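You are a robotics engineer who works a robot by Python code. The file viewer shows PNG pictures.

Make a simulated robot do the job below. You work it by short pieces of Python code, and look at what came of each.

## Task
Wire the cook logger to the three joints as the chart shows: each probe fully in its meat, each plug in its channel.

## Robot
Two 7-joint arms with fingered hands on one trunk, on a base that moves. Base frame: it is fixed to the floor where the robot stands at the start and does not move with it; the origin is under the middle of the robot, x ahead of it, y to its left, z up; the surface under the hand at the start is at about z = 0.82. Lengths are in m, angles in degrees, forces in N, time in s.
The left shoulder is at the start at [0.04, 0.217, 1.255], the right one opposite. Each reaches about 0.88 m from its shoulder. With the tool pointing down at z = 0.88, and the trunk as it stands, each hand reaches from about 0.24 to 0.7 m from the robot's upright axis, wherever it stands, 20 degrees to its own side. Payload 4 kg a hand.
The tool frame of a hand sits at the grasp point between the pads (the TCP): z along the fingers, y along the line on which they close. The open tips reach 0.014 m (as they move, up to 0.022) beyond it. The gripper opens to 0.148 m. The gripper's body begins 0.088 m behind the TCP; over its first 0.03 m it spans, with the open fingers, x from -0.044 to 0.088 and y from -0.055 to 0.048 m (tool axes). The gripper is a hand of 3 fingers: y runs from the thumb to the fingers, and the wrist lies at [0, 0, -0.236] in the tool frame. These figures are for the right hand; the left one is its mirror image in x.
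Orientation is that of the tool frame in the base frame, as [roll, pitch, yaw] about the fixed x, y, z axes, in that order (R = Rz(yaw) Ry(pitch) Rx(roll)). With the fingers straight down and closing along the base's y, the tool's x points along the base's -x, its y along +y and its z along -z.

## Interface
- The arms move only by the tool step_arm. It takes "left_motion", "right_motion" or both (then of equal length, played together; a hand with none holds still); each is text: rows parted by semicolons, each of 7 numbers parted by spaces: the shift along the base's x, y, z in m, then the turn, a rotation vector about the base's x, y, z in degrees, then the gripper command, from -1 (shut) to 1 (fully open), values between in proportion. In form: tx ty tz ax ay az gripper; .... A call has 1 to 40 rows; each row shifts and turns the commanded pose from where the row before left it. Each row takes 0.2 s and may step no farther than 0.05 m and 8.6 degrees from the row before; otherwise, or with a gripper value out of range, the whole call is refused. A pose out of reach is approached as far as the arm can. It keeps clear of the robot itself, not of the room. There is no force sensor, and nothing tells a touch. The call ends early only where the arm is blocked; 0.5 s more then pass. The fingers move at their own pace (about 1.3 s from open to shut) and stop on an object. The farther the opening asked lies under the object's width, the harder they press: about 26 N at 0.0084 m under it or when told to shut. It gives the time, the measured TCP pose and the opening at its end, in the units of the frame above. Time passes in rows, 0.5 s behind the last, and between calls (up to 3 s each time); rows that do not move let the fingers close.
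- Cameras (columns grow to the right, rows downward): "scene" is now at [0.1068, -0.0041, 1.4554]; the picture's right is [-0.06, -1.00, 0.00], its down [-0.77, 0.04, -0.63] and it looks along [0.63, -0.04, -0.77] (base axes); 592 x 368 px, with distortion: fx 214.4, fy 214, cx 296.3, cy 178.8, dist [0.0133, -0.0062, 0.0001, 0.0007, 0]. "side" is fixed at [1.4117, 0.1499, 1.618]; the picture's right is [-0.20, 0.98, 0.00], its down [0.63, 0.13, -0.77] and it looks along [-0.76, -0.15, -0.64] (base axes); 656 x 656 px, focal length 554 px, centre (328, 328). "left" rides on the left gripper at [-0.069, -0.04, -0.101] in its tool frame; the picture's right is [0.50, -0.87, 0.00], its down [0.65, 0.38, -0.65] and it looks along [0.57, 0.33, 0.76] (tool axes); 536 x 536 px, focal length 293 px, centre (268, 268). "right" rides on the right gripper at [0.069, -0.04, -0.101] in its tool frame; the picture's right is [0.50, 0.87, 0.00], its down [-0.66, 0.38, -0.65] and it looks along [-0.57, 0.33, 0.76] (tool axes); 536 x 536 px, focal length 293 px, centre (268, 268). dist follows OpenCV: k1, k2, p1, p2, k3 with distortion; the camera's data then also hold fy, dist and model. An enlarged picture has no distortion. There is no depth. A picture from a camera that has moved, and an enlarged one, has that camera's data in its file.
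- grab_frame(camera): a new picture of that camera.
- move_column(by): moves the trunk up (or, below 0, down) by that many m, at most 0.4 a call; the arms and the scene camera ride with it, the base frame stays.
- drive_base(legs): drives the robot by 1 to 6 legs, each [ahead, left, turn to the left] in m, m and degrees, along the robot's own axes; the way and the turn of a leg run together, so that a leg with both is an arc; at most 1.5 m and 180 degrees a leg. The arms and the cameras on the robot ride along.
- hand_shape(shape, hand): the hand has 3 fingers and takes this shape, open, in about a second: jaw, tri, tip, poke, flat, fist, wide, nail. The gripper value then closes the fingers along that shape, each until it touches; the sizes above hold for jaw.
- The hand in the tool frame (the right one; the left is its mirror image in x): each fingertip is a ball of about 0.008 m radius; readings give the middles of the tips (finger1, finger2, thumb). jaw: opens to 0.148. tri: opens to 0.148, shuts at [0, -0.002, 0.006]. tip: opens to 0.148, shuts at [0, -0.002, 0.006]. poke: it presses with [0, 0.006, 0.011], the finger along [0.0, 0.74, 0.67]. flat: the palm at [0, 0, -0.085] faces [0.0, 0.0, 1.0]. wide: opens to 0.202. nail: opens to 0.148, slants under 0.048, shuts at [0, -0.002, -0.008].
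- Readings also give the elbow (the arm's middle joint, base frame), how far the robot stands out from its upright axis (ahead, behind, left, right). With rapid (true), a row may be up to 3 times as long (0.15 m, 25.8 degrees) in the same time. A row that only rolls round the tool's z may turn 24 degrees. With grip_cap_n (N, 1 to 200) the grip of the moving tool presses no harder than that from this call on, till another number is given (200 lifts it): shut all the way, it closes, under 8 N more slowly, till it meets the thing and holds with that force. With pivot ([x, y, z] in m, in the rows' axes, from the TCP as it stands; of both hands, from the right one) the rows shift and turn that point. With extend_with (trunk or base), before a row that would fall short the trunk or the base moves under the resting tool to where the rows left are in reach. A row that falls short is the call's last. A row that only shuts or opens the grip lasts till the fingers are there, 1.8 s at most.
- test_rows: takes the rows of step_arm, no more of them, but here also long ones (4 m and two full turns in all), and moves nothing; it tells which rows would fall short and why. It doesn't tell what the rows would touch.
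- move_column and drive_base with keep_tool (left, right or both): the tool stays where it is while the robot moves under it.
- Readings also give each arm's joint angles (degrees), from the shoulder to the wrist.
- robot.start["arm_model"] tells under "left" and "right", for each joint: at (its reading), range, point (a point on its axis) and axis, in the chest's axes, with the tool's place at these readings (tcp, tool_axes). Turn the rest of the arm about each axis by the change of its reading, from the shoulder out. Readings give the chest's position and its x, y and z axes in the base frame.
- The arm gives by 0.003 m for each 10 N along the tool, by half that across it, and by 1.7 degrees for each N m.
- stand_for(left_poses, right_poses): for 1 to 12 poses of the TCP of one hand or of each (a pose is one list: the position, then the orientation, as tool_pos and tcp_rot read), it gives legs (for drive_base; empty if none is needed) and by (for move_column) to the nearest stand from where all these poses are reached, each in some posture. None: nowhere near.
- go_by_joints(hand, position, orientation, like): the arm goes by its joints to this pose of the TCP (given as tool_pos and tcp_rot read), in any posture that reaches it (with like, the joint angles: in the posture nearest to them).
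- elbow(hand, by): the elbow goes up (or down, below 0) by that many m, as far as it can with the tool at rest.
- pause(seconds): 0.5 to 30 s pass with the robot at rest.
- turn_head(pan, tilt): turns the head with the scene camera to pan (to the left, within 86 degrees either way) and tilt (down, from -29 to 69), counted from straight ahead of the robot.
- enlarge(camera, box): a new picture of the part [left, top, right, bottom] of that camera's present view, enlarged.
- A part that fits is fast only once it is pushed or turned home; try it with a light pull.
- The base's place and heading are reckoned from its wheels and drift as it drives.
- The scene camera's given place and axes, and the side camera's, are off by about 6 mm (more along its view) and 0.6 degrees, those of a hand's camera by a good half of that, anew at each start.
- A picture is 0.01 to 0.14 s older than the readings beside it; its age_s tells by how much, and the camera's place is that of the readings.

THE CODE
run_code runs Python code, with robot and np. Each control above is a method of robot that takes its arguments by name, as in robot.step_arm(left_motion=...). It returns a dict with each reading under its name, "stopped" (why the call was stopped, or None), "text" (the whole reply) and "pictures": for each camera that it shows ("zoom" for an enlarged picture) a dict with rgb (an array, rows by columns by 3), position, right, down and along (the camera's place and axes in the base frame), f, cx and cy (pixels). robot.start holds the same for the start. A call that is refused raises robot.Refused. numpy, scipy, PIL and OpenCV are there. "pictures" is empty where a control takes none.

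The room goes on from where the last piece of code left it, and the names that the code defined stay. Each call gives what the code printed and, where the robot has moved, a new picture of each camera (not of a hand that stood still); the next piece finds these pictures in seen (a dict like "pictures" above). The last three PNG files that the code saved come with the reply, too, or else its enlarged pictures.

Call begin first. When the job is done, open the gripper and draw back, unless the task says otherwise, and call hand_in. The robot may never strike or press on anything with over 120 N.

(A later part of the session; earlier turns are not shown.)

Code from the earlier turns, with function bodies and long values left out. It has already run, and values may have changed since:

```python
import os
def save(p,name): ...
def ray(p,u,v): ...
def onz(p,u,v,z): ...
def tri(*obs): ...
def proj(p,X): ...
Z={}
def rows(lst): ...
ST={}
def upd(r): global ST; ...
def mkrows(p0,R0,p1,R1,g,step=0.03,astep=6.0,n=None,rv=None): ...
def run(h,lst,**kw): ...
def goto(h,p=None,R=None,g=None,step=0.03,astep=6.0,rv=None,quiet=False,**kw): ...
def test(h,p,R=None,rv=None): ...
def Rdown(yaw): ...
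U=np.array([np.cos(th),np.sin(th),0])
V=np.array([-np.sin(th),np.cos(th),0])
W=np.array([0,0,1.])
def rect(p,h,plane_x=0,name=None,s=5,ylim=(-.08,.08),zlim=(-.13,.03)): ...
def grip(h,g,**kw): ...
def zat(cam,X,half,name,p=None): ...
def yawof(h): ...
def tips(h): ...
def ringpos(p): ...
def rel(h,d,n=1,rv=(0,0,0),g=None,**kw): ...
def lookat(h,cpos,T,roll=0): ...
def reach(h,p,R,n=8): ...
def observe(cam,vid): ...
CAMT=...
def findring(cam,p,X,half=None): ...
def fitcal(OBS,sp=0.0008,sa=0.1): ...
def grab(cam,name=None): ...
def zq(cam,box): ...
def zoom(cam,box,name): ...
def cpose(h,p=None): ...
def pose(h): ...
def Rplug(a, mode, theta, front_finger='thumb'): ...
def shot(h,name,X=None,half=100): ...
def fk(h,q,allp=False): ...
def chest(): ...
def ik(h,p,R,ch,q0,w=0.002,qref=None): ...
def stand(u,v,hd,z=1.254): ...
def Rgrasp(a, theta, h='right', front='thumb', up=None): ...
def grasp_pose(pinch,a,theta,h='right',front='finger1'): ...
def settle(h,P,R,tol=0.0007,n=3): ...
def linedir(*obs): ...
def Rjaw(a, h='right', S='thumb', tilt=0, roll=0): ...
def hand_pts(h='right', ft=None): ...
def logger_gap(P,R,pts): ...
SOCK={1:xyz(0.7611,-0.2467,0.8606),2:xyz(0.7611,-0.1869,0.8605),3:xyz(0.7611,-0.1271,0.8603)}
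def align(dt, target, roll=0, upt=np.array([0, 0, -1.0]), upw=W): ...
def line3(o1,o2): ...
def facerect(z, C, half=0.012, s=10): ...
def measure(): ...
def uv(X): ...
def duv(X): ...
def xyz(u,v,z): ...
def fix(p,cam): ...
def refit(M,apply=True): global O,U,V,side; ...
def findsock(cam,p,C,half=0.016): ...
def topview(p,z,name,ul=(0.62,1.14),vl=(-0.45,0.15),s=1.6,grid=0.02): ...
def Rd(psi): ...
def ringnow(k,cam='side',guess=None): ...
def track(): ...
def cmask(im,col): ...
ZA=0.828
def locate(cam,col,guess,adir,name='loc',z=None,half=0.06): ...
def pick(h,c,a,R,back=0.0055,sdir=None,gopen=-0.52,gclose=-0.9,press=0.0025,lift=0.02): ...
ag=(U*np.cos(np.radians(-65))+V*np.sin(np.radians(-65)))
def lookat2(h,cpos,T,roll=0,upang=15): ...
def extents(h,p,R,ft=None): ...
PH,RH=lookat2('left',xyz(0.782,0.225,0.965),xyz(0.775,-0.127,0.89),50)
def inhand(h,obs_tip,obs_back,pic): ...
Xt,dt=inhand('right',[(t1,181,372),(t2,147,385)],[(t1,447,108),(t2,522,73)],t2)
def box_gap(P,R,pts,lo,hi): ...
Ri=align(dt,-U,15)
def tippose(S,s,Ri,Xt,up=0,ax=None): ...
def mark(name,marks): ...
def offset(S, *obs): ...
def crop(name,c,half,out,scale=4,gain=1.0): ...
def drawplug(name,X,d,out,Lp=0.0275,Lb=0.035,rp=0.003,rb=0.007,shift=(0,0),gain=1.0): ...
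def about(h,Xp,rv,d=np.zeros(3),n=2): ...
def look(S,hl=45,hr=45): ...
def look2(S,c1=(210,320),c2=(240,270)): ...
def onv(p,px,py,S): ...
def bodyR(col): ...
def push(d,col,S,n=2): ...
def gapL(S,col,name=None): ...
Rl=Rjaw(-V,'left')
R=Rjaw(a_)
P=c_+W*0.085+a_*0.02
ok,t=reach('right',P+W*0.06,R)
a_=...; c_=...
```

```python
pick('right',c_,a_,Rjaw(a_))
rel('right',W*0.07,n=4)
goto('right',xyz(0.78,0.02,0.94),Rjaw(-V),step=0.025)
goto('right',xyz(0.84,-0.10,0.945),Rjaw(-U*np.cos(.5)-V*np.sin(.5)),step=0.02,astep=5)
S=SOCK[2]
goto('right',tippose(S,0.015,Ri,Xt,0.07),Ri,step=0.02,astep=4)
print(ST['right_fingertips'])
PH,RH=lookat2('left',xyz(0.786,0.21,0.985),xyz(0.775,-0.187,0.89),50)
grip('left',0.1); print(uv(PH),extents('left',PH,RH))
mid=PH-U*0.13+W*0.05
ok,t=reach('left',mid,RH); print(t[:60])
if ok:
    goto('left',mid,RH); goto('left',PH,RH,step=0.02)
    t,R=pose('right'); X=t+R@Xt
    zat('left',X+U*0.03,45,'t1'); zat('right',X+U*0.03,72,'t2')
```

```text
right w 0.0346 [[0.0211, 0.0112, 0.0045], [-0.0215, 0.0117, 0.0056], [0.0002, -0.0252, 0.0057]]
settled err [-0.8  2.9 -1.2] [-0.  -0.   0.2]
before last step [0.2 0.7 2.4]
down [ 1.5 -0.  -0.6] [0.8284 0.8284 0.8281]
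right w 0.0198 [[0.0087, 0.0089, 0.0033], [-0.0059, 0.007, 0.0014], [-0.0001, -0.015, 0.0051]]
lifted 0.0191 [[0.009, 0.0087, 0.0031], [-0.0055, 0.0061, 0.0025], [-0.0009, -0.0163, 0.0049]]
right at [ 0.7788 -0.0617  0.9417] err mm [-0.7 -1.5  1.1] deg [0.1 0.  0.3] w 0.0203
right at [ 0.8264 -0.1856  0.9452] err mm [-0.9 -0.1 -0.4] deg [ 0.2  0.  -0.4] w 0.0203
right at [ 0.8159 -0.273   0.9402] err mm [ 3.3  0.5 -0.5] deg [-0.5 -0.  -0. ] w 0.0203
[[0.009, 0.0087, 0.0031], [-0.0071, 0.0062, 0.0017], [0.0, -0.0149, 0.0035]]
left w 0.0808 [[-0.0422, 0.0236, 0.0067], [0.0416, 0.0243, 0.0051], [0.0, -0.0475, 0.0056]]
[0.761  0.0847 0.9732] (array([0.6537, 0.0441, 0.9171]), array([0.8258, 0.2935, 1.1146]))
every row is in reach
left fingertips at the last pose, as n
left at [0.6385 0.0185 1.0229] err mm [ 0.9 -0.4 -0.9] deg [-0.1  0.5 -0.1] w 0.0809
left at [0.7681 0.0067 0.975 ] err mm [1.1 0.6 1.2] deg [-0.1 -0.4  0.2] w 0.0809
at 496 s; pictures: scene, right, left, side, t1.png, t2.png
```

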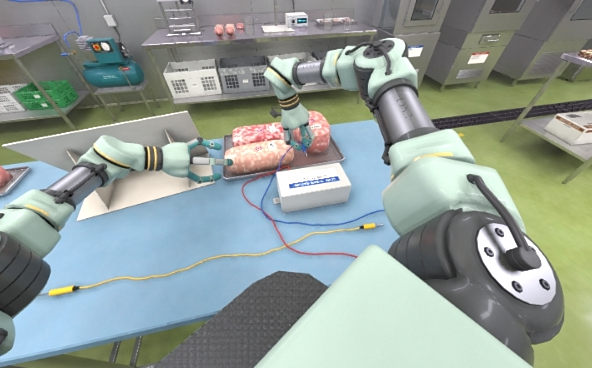

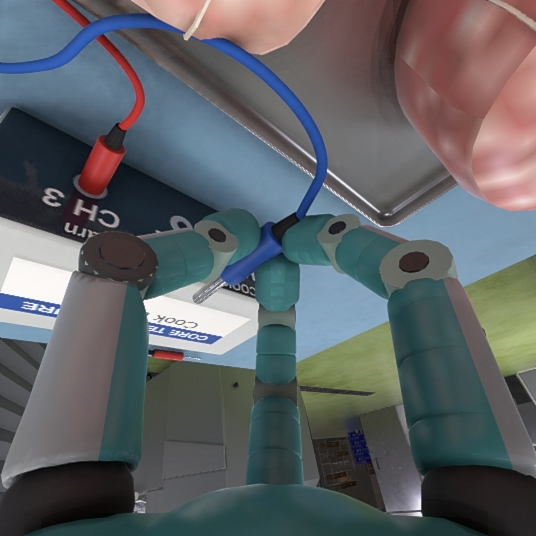

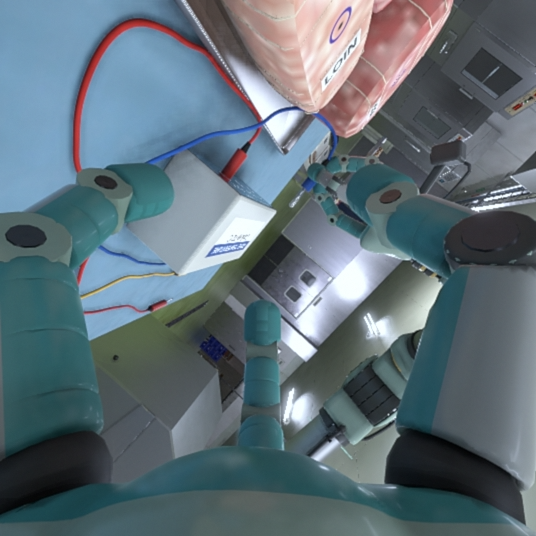

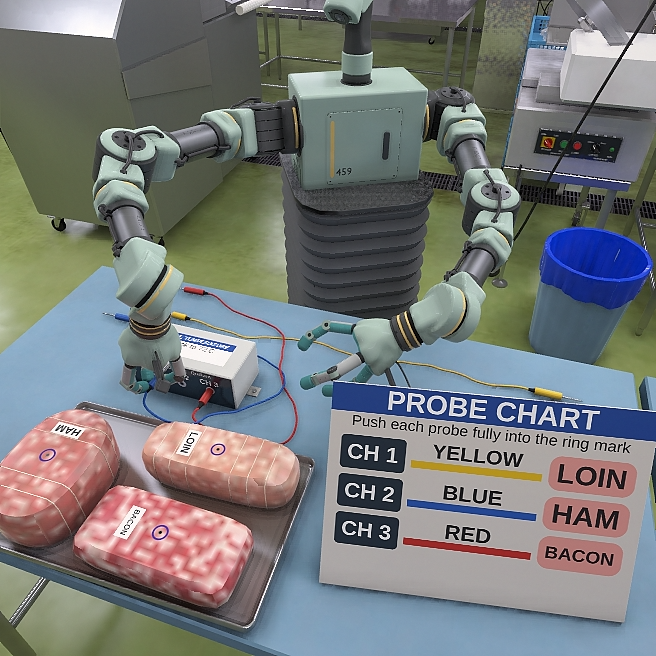

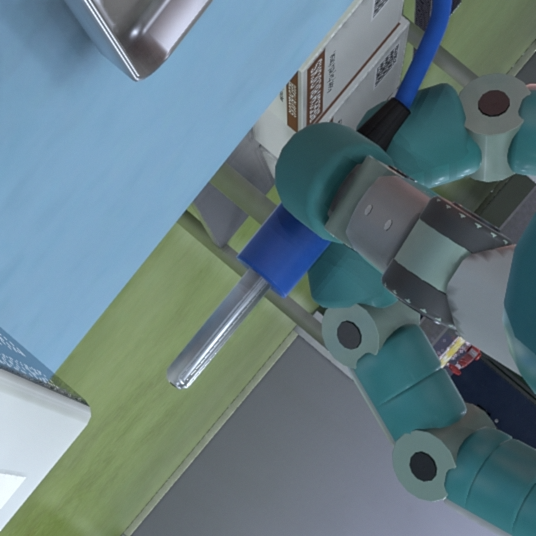

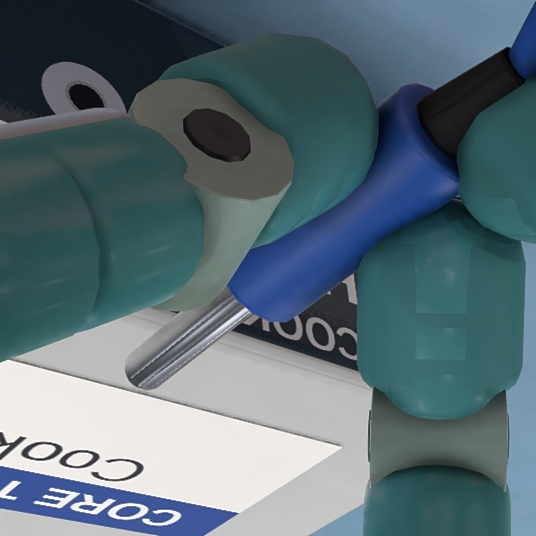

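```python
t1,t2=Z['t1'],Z['t2']
Xt,dt=inhand('right',[(t1,178,380),(t2,143,372)],[(t1,401,104),(t2,514,63)],t2)
Ri=align(dt,-U,15)
goto('right',tippose(S,0.004,Ri,Xt,0.035),Ri,step=0.008,astep=3)
t,R=pose('right'); e=S+U*0.005-W*0.0012-(t+R@Xt); print(duv(e))
rel('right',e,n=6)
look(S); os.remove('t1.png'); crop('t1',(230,300),120,'c1',scale=3,gain=1.3); os.remove('t2.png'); crop('t2',(270,240),150,'c2',scale=3,gain=1.8)
zat('side',S+U*0.04,60,'t3');
```

```text
len 0.07457407737576588 [0.0005, 0.0005] [0.0007, 0.0007] tip [ 0.7803 -0.1858  0.9304] dir [-0.9999  0.0094  0.013 ] [-0.9999  0.0109  0.0133]
tool [-0.0539 -0.016   0.0124] [-0.975  -0.2126  0.0643]
right at [ 0.8023 -0.2709  0.9051] err mm [-0.3  0.9 -0.9] deg [ 0.4  0.2 -0.1] w 0.0203
[-0.0006 -0.0009 -0.0356]
predicted tip - socket mm [ 4.1 -0.1 -0.9] [[0.0088, 0.0066, 0.0036], [-0.0071, 0.0062, 0.0017], [0.0, -0.0149, 0.0035]]
at 500 s; pictures: scene, right, side, c1.png, c2.png, t3.png
```

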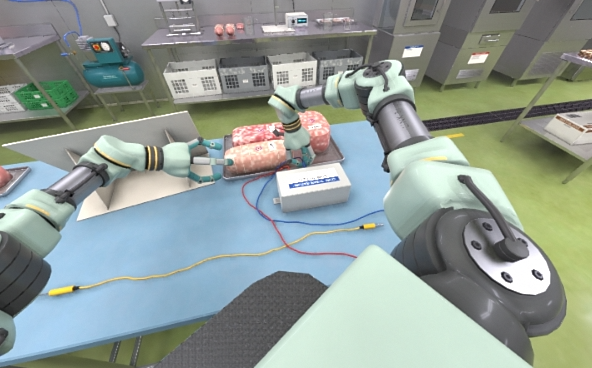

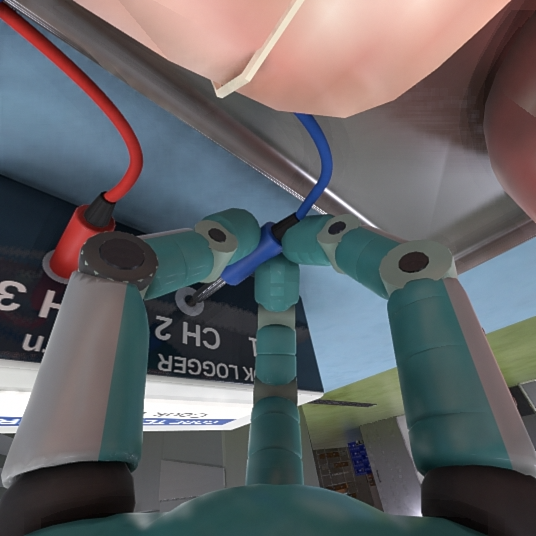

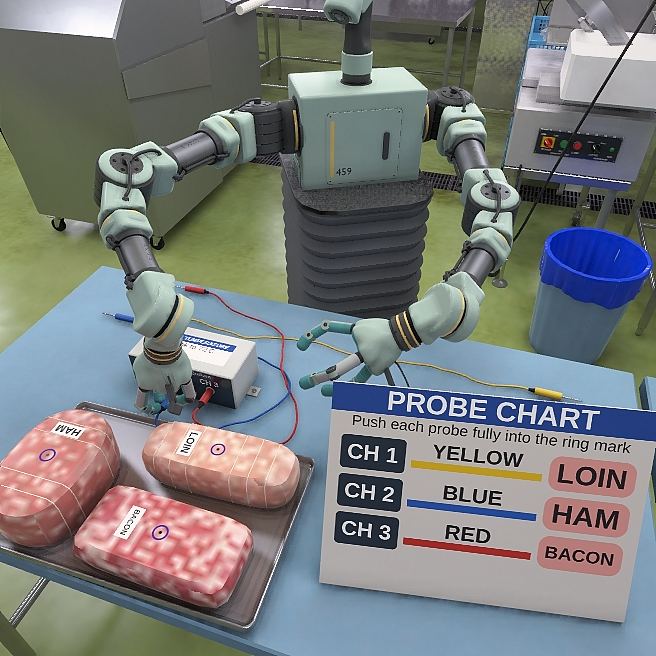

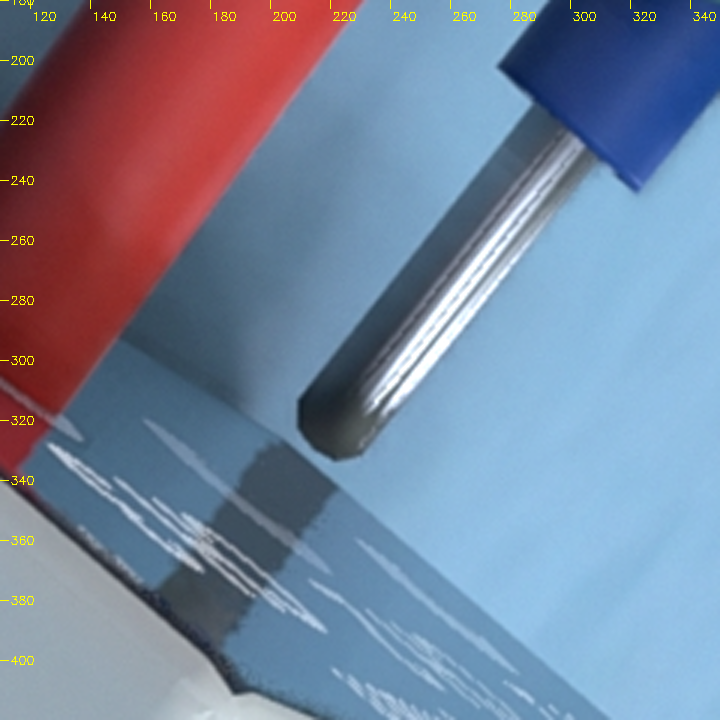

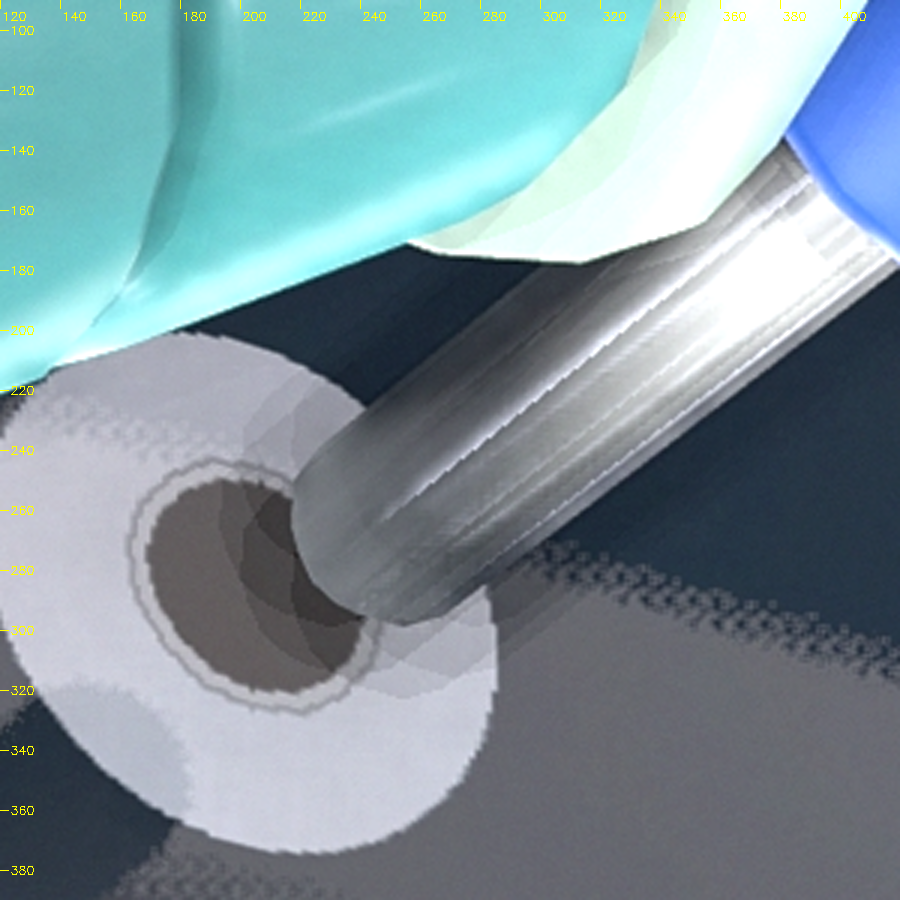

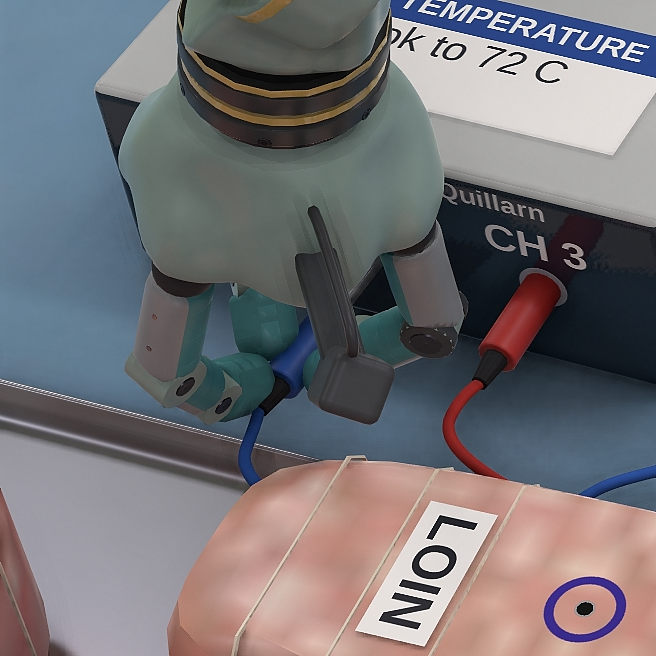

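```python
d_=offset(S,(Z['t1'],(219.5,322.5),(189,345.5)),(Z['t2'],(241,270),(205,285)))
BIASL=onv(Z['t1'],189,345.5,S)-S; print(duv(BIASL))
print(duv(linedir((Z['t1'],(299.5,223),(219.5,322.5)),(Z['t2'],(395,150),(241,270)))))
rel('right',-U*(d_@U-0.004)-V*(d_@V)-W*d_[2],n=2)
look2(S)
```

```text
offset mm [8.4 1.4 3. ] res [ 0.07  0.15 -0.   -0.17]
[-0.0044  0.     -0.003 ]
[-0.9996  0.0174 -0.0215]
predicted tip - socket mm [-0.3 -3.2 -3.7] [[0.0088, 0.0066, 0.0036], [-0.0071, 0.0062, 0.0017], [0.0, -0.0149, 0.0035]]
at 501 s; pictures: scene, right, side, c1.png, c2.png
```

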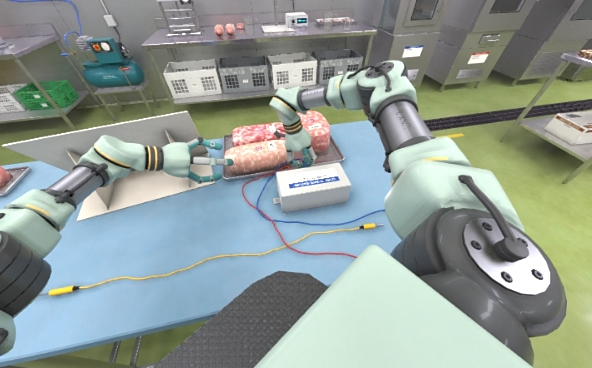

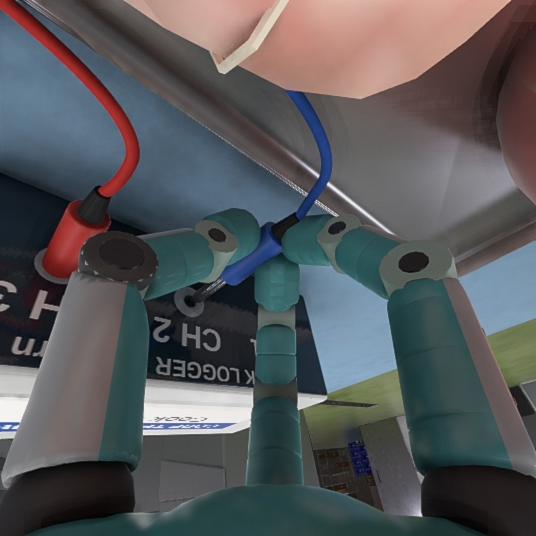

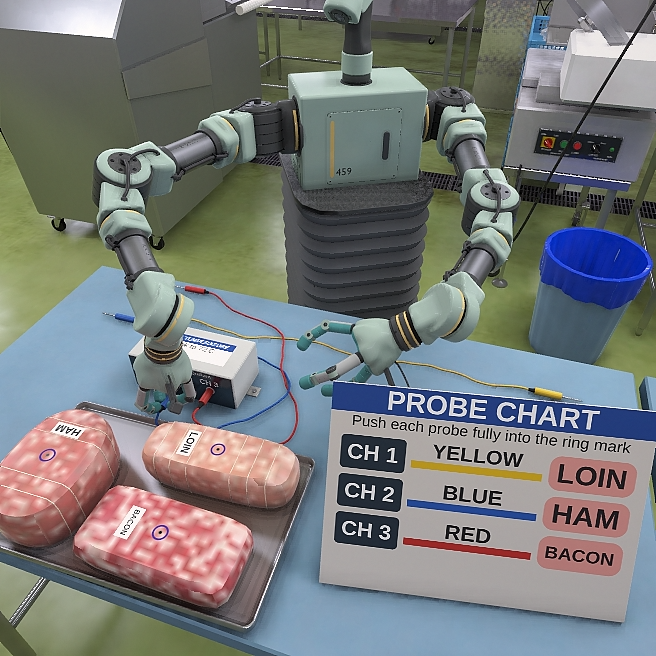

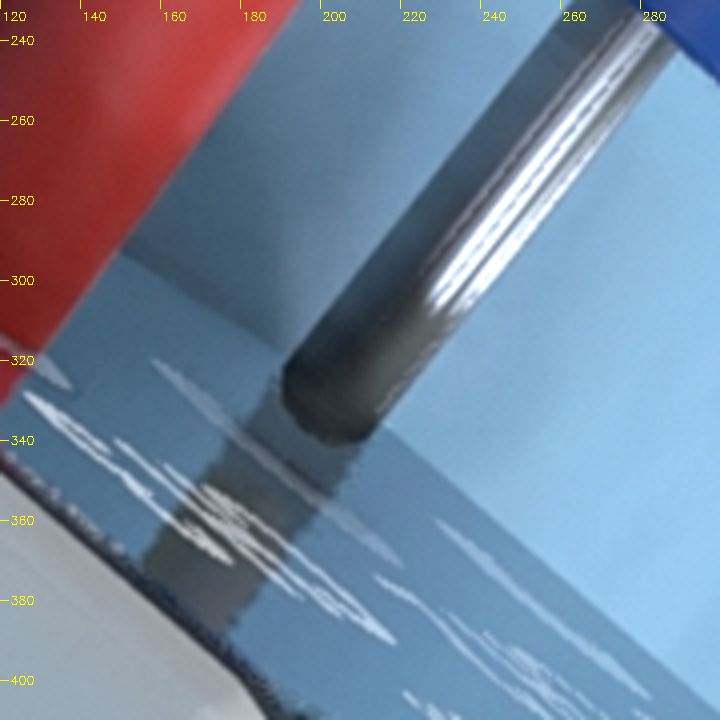

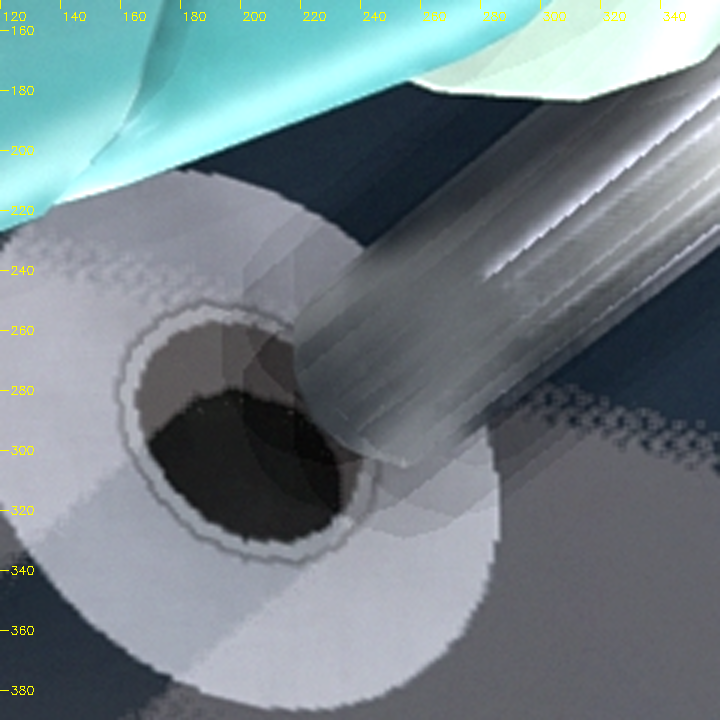

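```python
d_=offset(S,(Z['t1'],(201.5,330.5),(189,345.5)),(Z['t2'],(241,276.5),(202.5,293.5)))
rel('right',-U*0.002-V*(d_@V)-W*d_[2],n=2)
look2(S)
```

```text
offset mm [ 4.3 -1.3 -0.1] res [ 0.07  0.14 -0.   -0.16]
predicted tip - socket mm [-2.4 -2.1 -4.1] [[0.0088, 0.0066, 0.0036], [-0.0071, 0.0062, 0.0017], [0.0, -0.0149, 0.0035]]
at 501 s; pictures: scene, side, c1.png, c2.png
```

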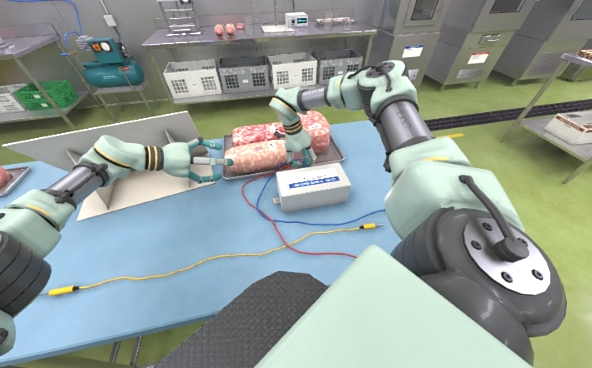

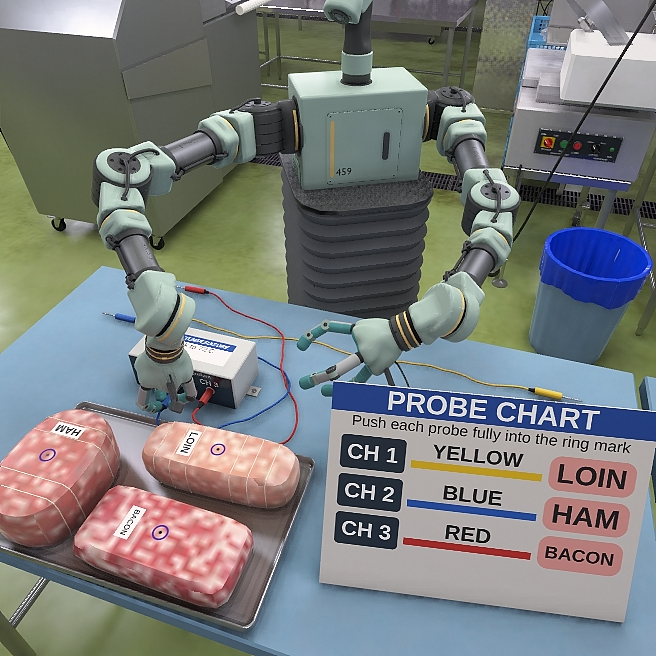

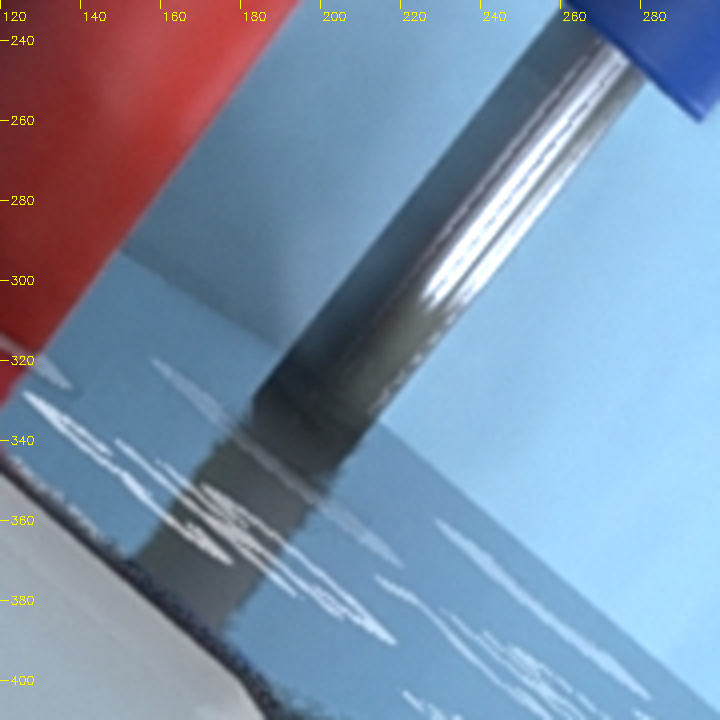

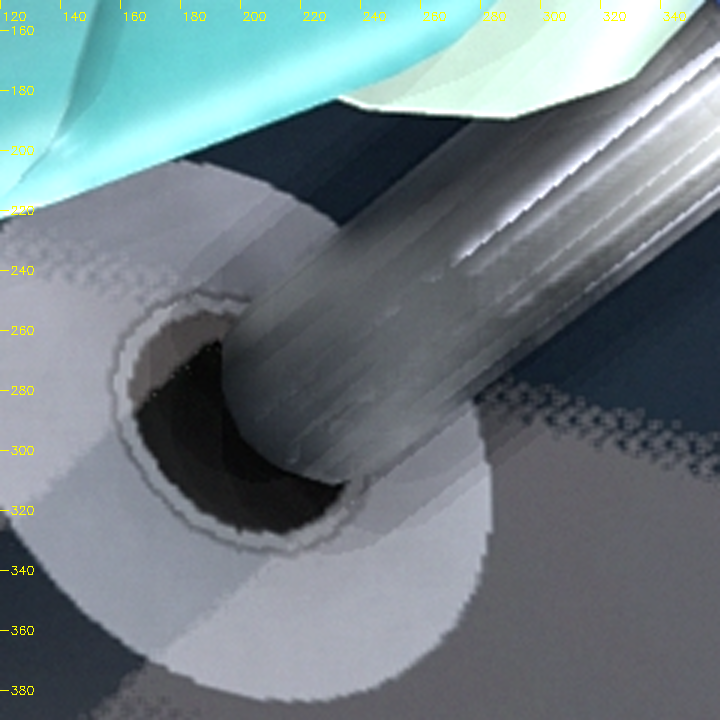

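```python
print(gapL(S,'blue'),bodyR('blue'))
push(-U*0.003+V*0.0004,'blue',S)
for i in range(4): g=push(-U*0.004,'blue',S)
zat('right',S+U*0.015,80,'t2');
```

```text
(30.1, 0.5) (127, 388, 375, 148)
[-5.2 -2.7 -2.9] (27.2, 0.5) (127, 390, 374, 149) [[0.0088, 0.0066, 0.0036], [-0.0071, 0.0062, 0.0017], [0.0, -0.0149, 0.0035]] knuckle gap 15.1
[-9.1 -0.9 -3.9] (23.6, 0.9) (145, 389, 374, 151) [[0.0088, 0.0066, 0.0036], [-0.0071, 0.0062, 0.0017], [0.0, -0.0149, 0.0035]] knuckle gap 11.2
[-12.9  -1.4  -3.3] (19.7, 1.7) (150, 386, 375, 148) [[0.0088, 0.0066, 0.0036], [-0.0071, 0.0062, 0.0017], [0.0, -0.0149, 0.0035]] knuckle gap 8.2
[-15.6  -0.5  -4.4] (15.9, 1.7) (145, 384, 372, 143) [[0.0088, 0.0066, 0.0036], [-0.0071, 0.0062, 0.0017], [0.0, -0.0149, 0.0035]] knuckle gap 5.4
[-20.7  -0.6  -4.1] (13.4, 2.0) (124, 387, 370, 139) [[0.0088, 0.0066, 0.0036], [-0.0071, 0.0062, 0.0017], [0.0003, -0.0156, 0.0037]] knuckle gap 1.0
at 506 s; pictures: scene, right, side, t1.png, t2.png
```

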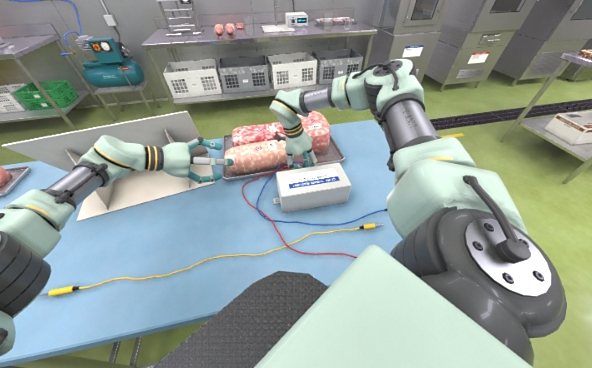

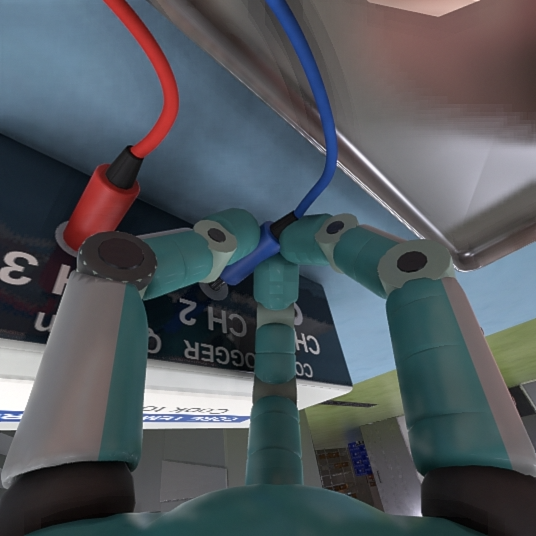

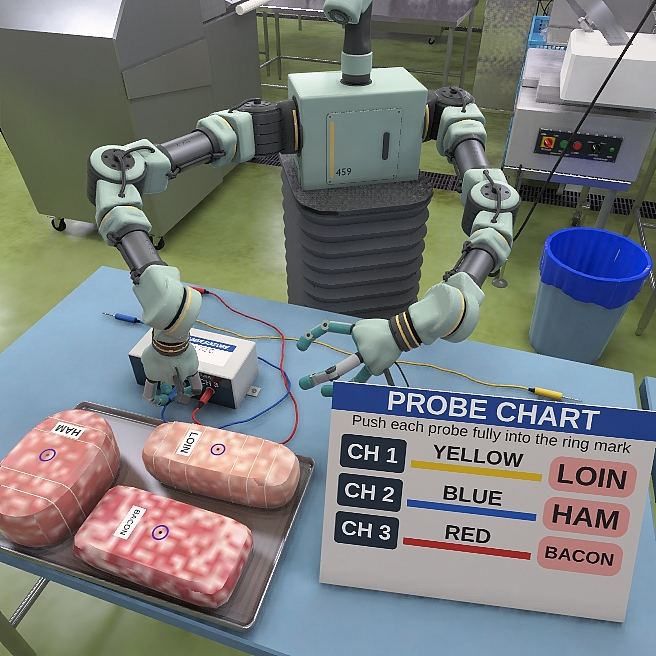

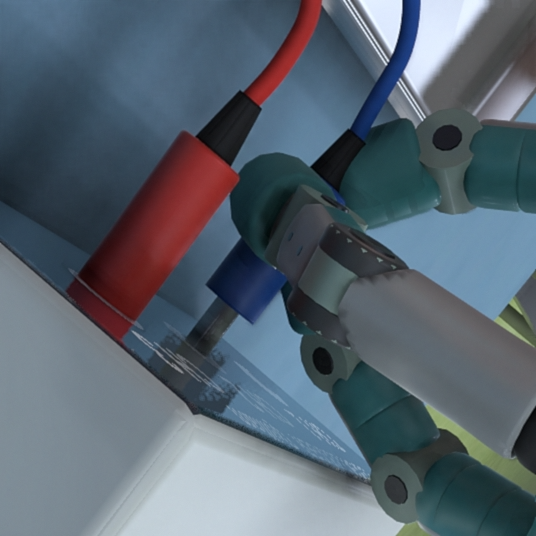

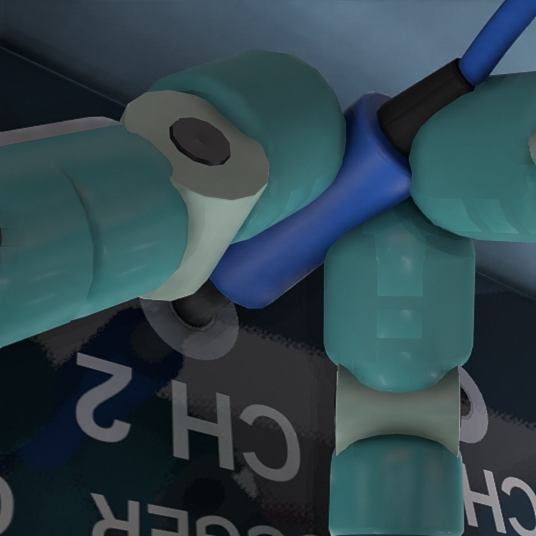

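```python
about('right',S+U*0.038,V*10,d=W*0.0003,n=5)
push(np.zeros(3),'blue',S,n=1)
for i in range(2): g=push(-U*0.003,'blue',S)
about('right',S+U*(0.025+g[0]/1000),V*9,d=W*0.001,n=5)
push(np.zeros(3),'blue',S,n=1)
g=push(-U*0.003,'blue',S)
t,R=pose('right'); print('cam',uv(t+R@CAMT['right'][0]),uv(t))
```

```text
[-19.2  -0.1   6.7] (12.4, 1.8) (134, 359, 359, 142) [[0.0085, 0.0055, 0.0024], [-0.0078, 0.0052, 0.0036], [0.0003, -0.0156, 0.0037]] knuckle gap 12.0
[-19.5  -1.7   6.6] (11.5, 1.8) (135, 356, 361, 141) [[0.0074, 0.007, 0.0028], [-0.0078, 0.0052, 0.0036], [0.0003, -0.0156, 0.0037]] knuckle gap 11.9
[-24.1  -1.4   8.2] (8.0, 3.1) (136, 355, 361, 138) [[0.0074, 0.007, 0.0028], [-0.0068, 0.0051, 0.0036], [0.0004, -0.0145, 0.0038]] knuckle gap 8.6
[-23.1  -0.9  17.1] (7.2, 4.3) (171, 321, 368, 144) [[0.0068, 0.0071, 0.0017], [-0.005, 0.007, 0.0016], [0.0004, -0.0145, 0.0038]] knuckle gap 16.3
[-23.1  -0.9  16.8] (7.2, 4.9) (170, 321, 370, 141) [[0.0068, 0.0071, 0.0017], [-0.005, 0.007, 0.0016], [0.0004, -0.0145, 0.0038]] knuckle gap 16.2
cam [ 0.8815 -0.1119  0.9238] [ 0.7948 -0.189   0.8688]
at 513 s; pictures: scene, right, side, t1.png
```

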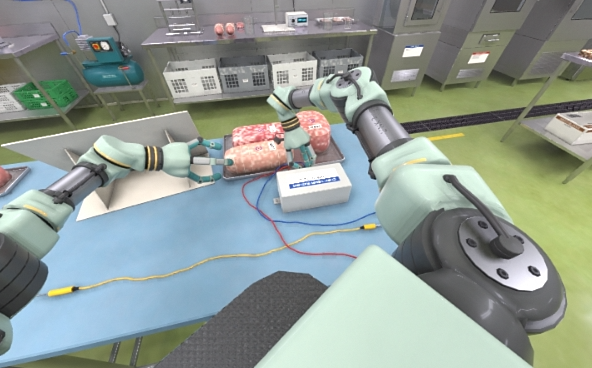

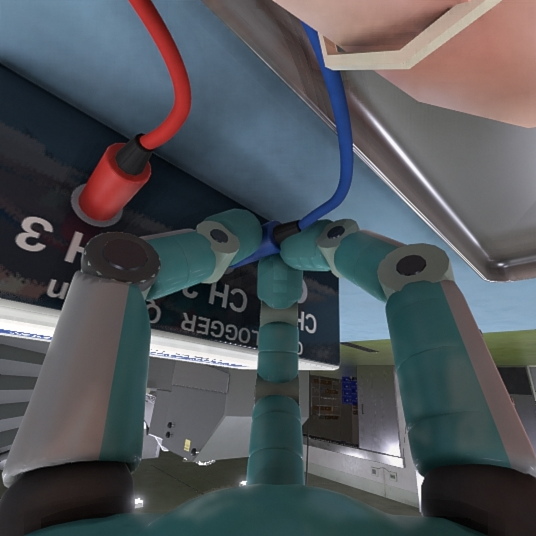

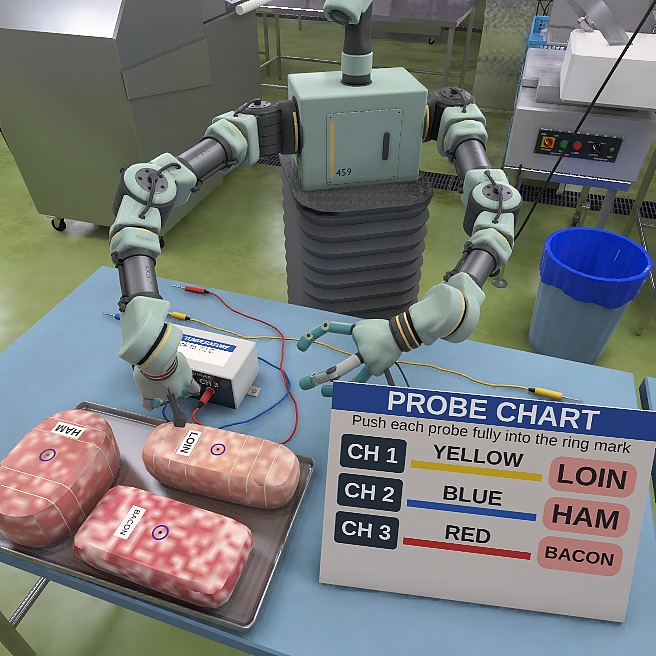

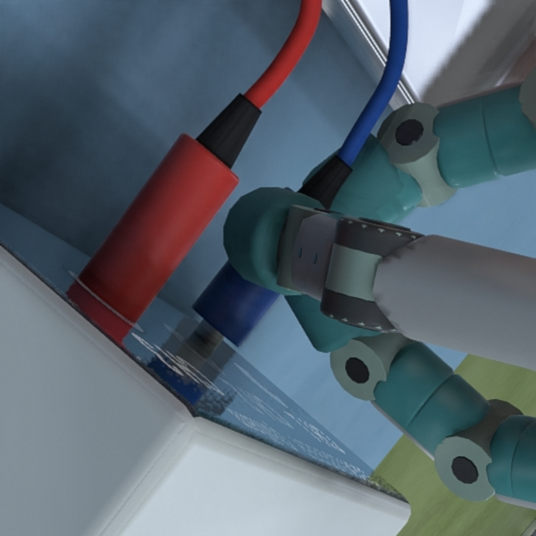

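```python
for i in range(3): g=push(-U*0.003,'blue',S)
crop('t1',(205,325),80,'c1',gain=2)
```

```text
[-25.1  -2.   17.6] (4.5, 4.0) (174, 320, 371, 139) [[0.0068, 0.0071, 0.0017], [-0.005, 0.007, 0.0016], [0.0004, -0.0145, 0.0038]] knuckle gap 14.4
[-29.7  -0.7  15.6] None (182, 317, 372, 132) [[0.0068, 0.0071, 0.0017], [-0.005, 0.007, 0.0016], [0.0004, -0.0145, 0.0038]] knuckle gap 9.4
[-30.4  -1.8  16.5] None (187, 315, 373, 138) [[0.0068, 0.0071, 0.0017], [-0.005, 0.007, 0.0016], [0.0004, -0.0145, 0.0038]] knuckle gap 8.9
at 516 s; pictures: scene, right, side, t1.png, c1.png
```

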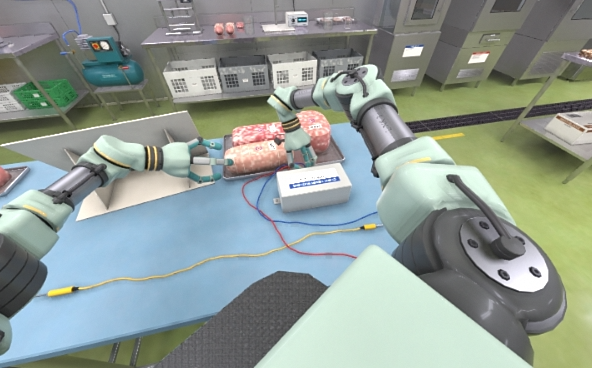

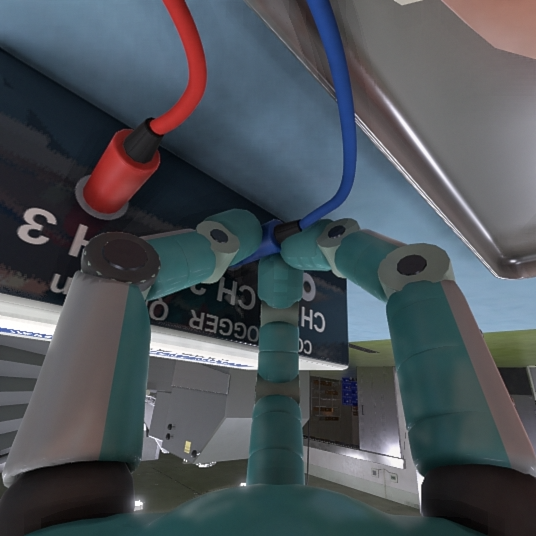

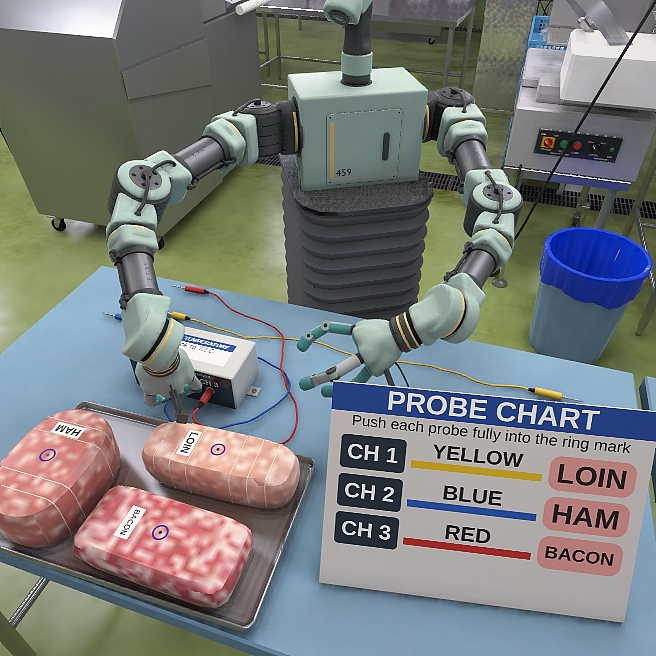

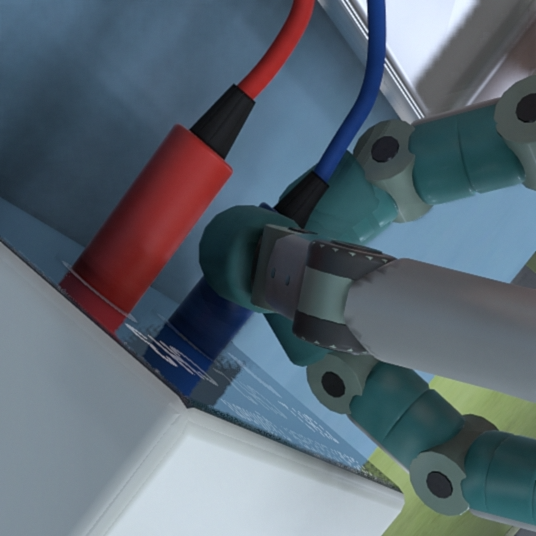

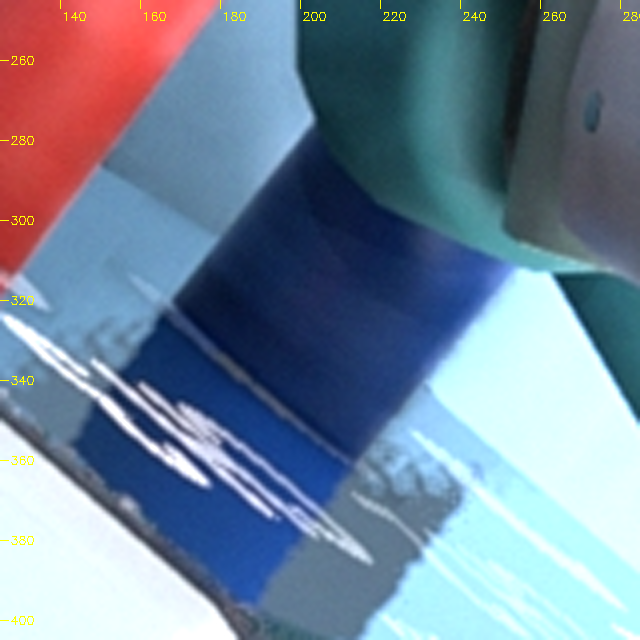

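```python
rel('right',-U*0.002,n=2); print(uv(pose('right')[0]))
rel('right',U*0.005+W*0.0005,n=2); print(uv(pose('right')[0]))
rel('right',np.zeros(3),n=2,grip_cap_n=4); print(ST['right_fingertips'])
for i in range(2):
    rel('right',U*0.003,n=2); print(uv(pose('right')[0]),ST['right_fingertips'],gapL(S,'blue','t1'))
crop('t1',(205,325),80,'c1',gain=2)
```

```text
[ 0.7873 -0.1892  0.8693]
[ 0.7882 -0.1888  0.8678]
[[0.0113, 0.0099, 0.0043], [-0.0077, 0.0072, 0.0032], [0.0, -0.0146, 0.0049]]
[ 0.7875 -0.1883  0.8694] [[0.0098, 0.0094, 0.0025], [-0.0106, 0.0051, 0.0031], [0.0003, -0.0162, 0.0047]] None
[ 0.7886 -0.189   0.8701] [[0.0075, 0.0094, 0.0025], [-0.0106, 0.0051, 0.0031], [0.0003, -0.0162, 0.0047]] (3.5, 4.0)
at 520 s; pictures: scene, side, t1.png, c1.png
```

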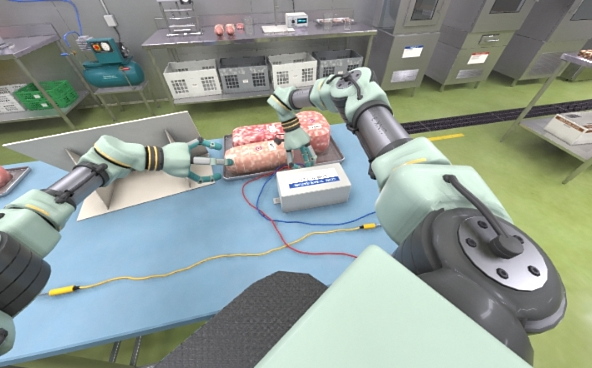

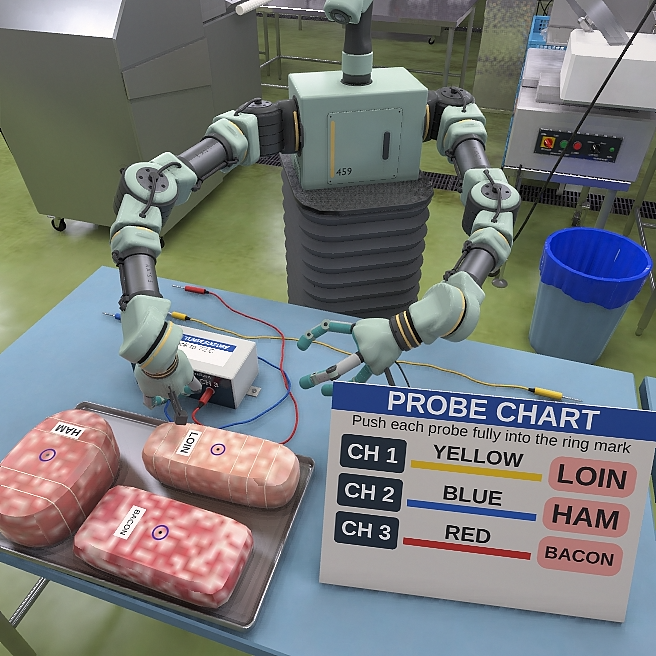

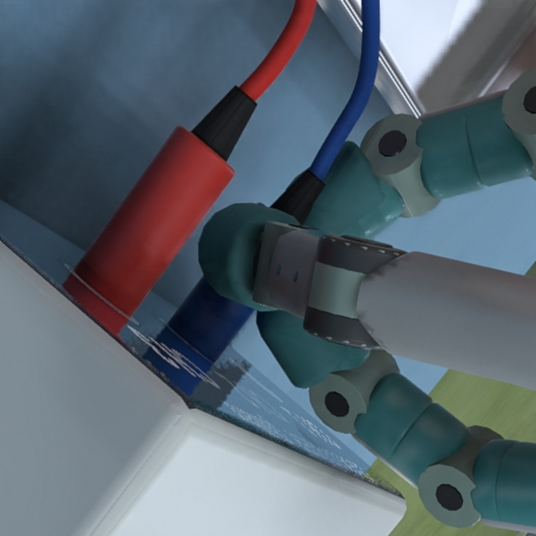

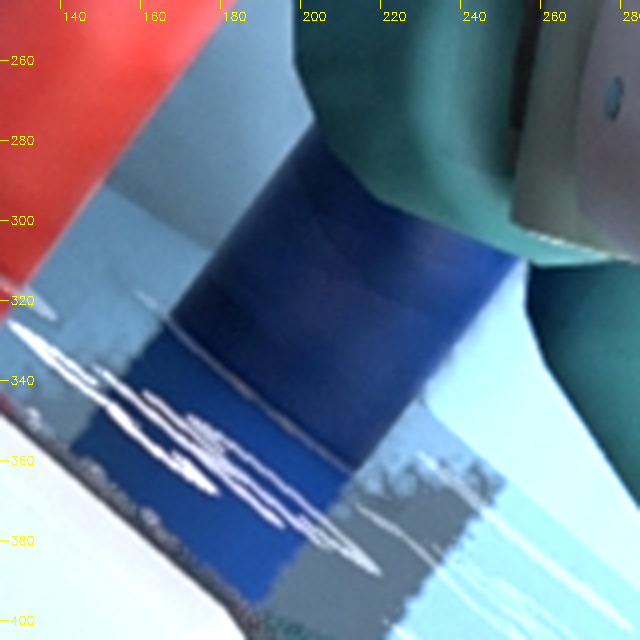

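```python
for i in range(2):
    rel('right',U*0.0025,n=2); print(uv(pose('right')[0]),ST['right_fingertips'],gapL(S,'blue','t1'))
crop('t1',(205,325),80,'c1',gain=2)
```

```text
[ 0.7919 -0.1888  0.8693] [[0.0076, 0.0078, 0.0033], [-0.0106, 0.0051, 0.0031], [-0.0002, -0.017, 0.0058]] (2.4, 3.1)
[ 0.7935 -0.1896  0.87  ] [[0.0079, 0.0074, 0.0031], [-0.0106, 0.0051, 0.0031], [-0.0002, -0.017, 0.0058]] (2.8, 2.7)
at 522 s; pictures: scene, right, side, t1.png, c1.png
```

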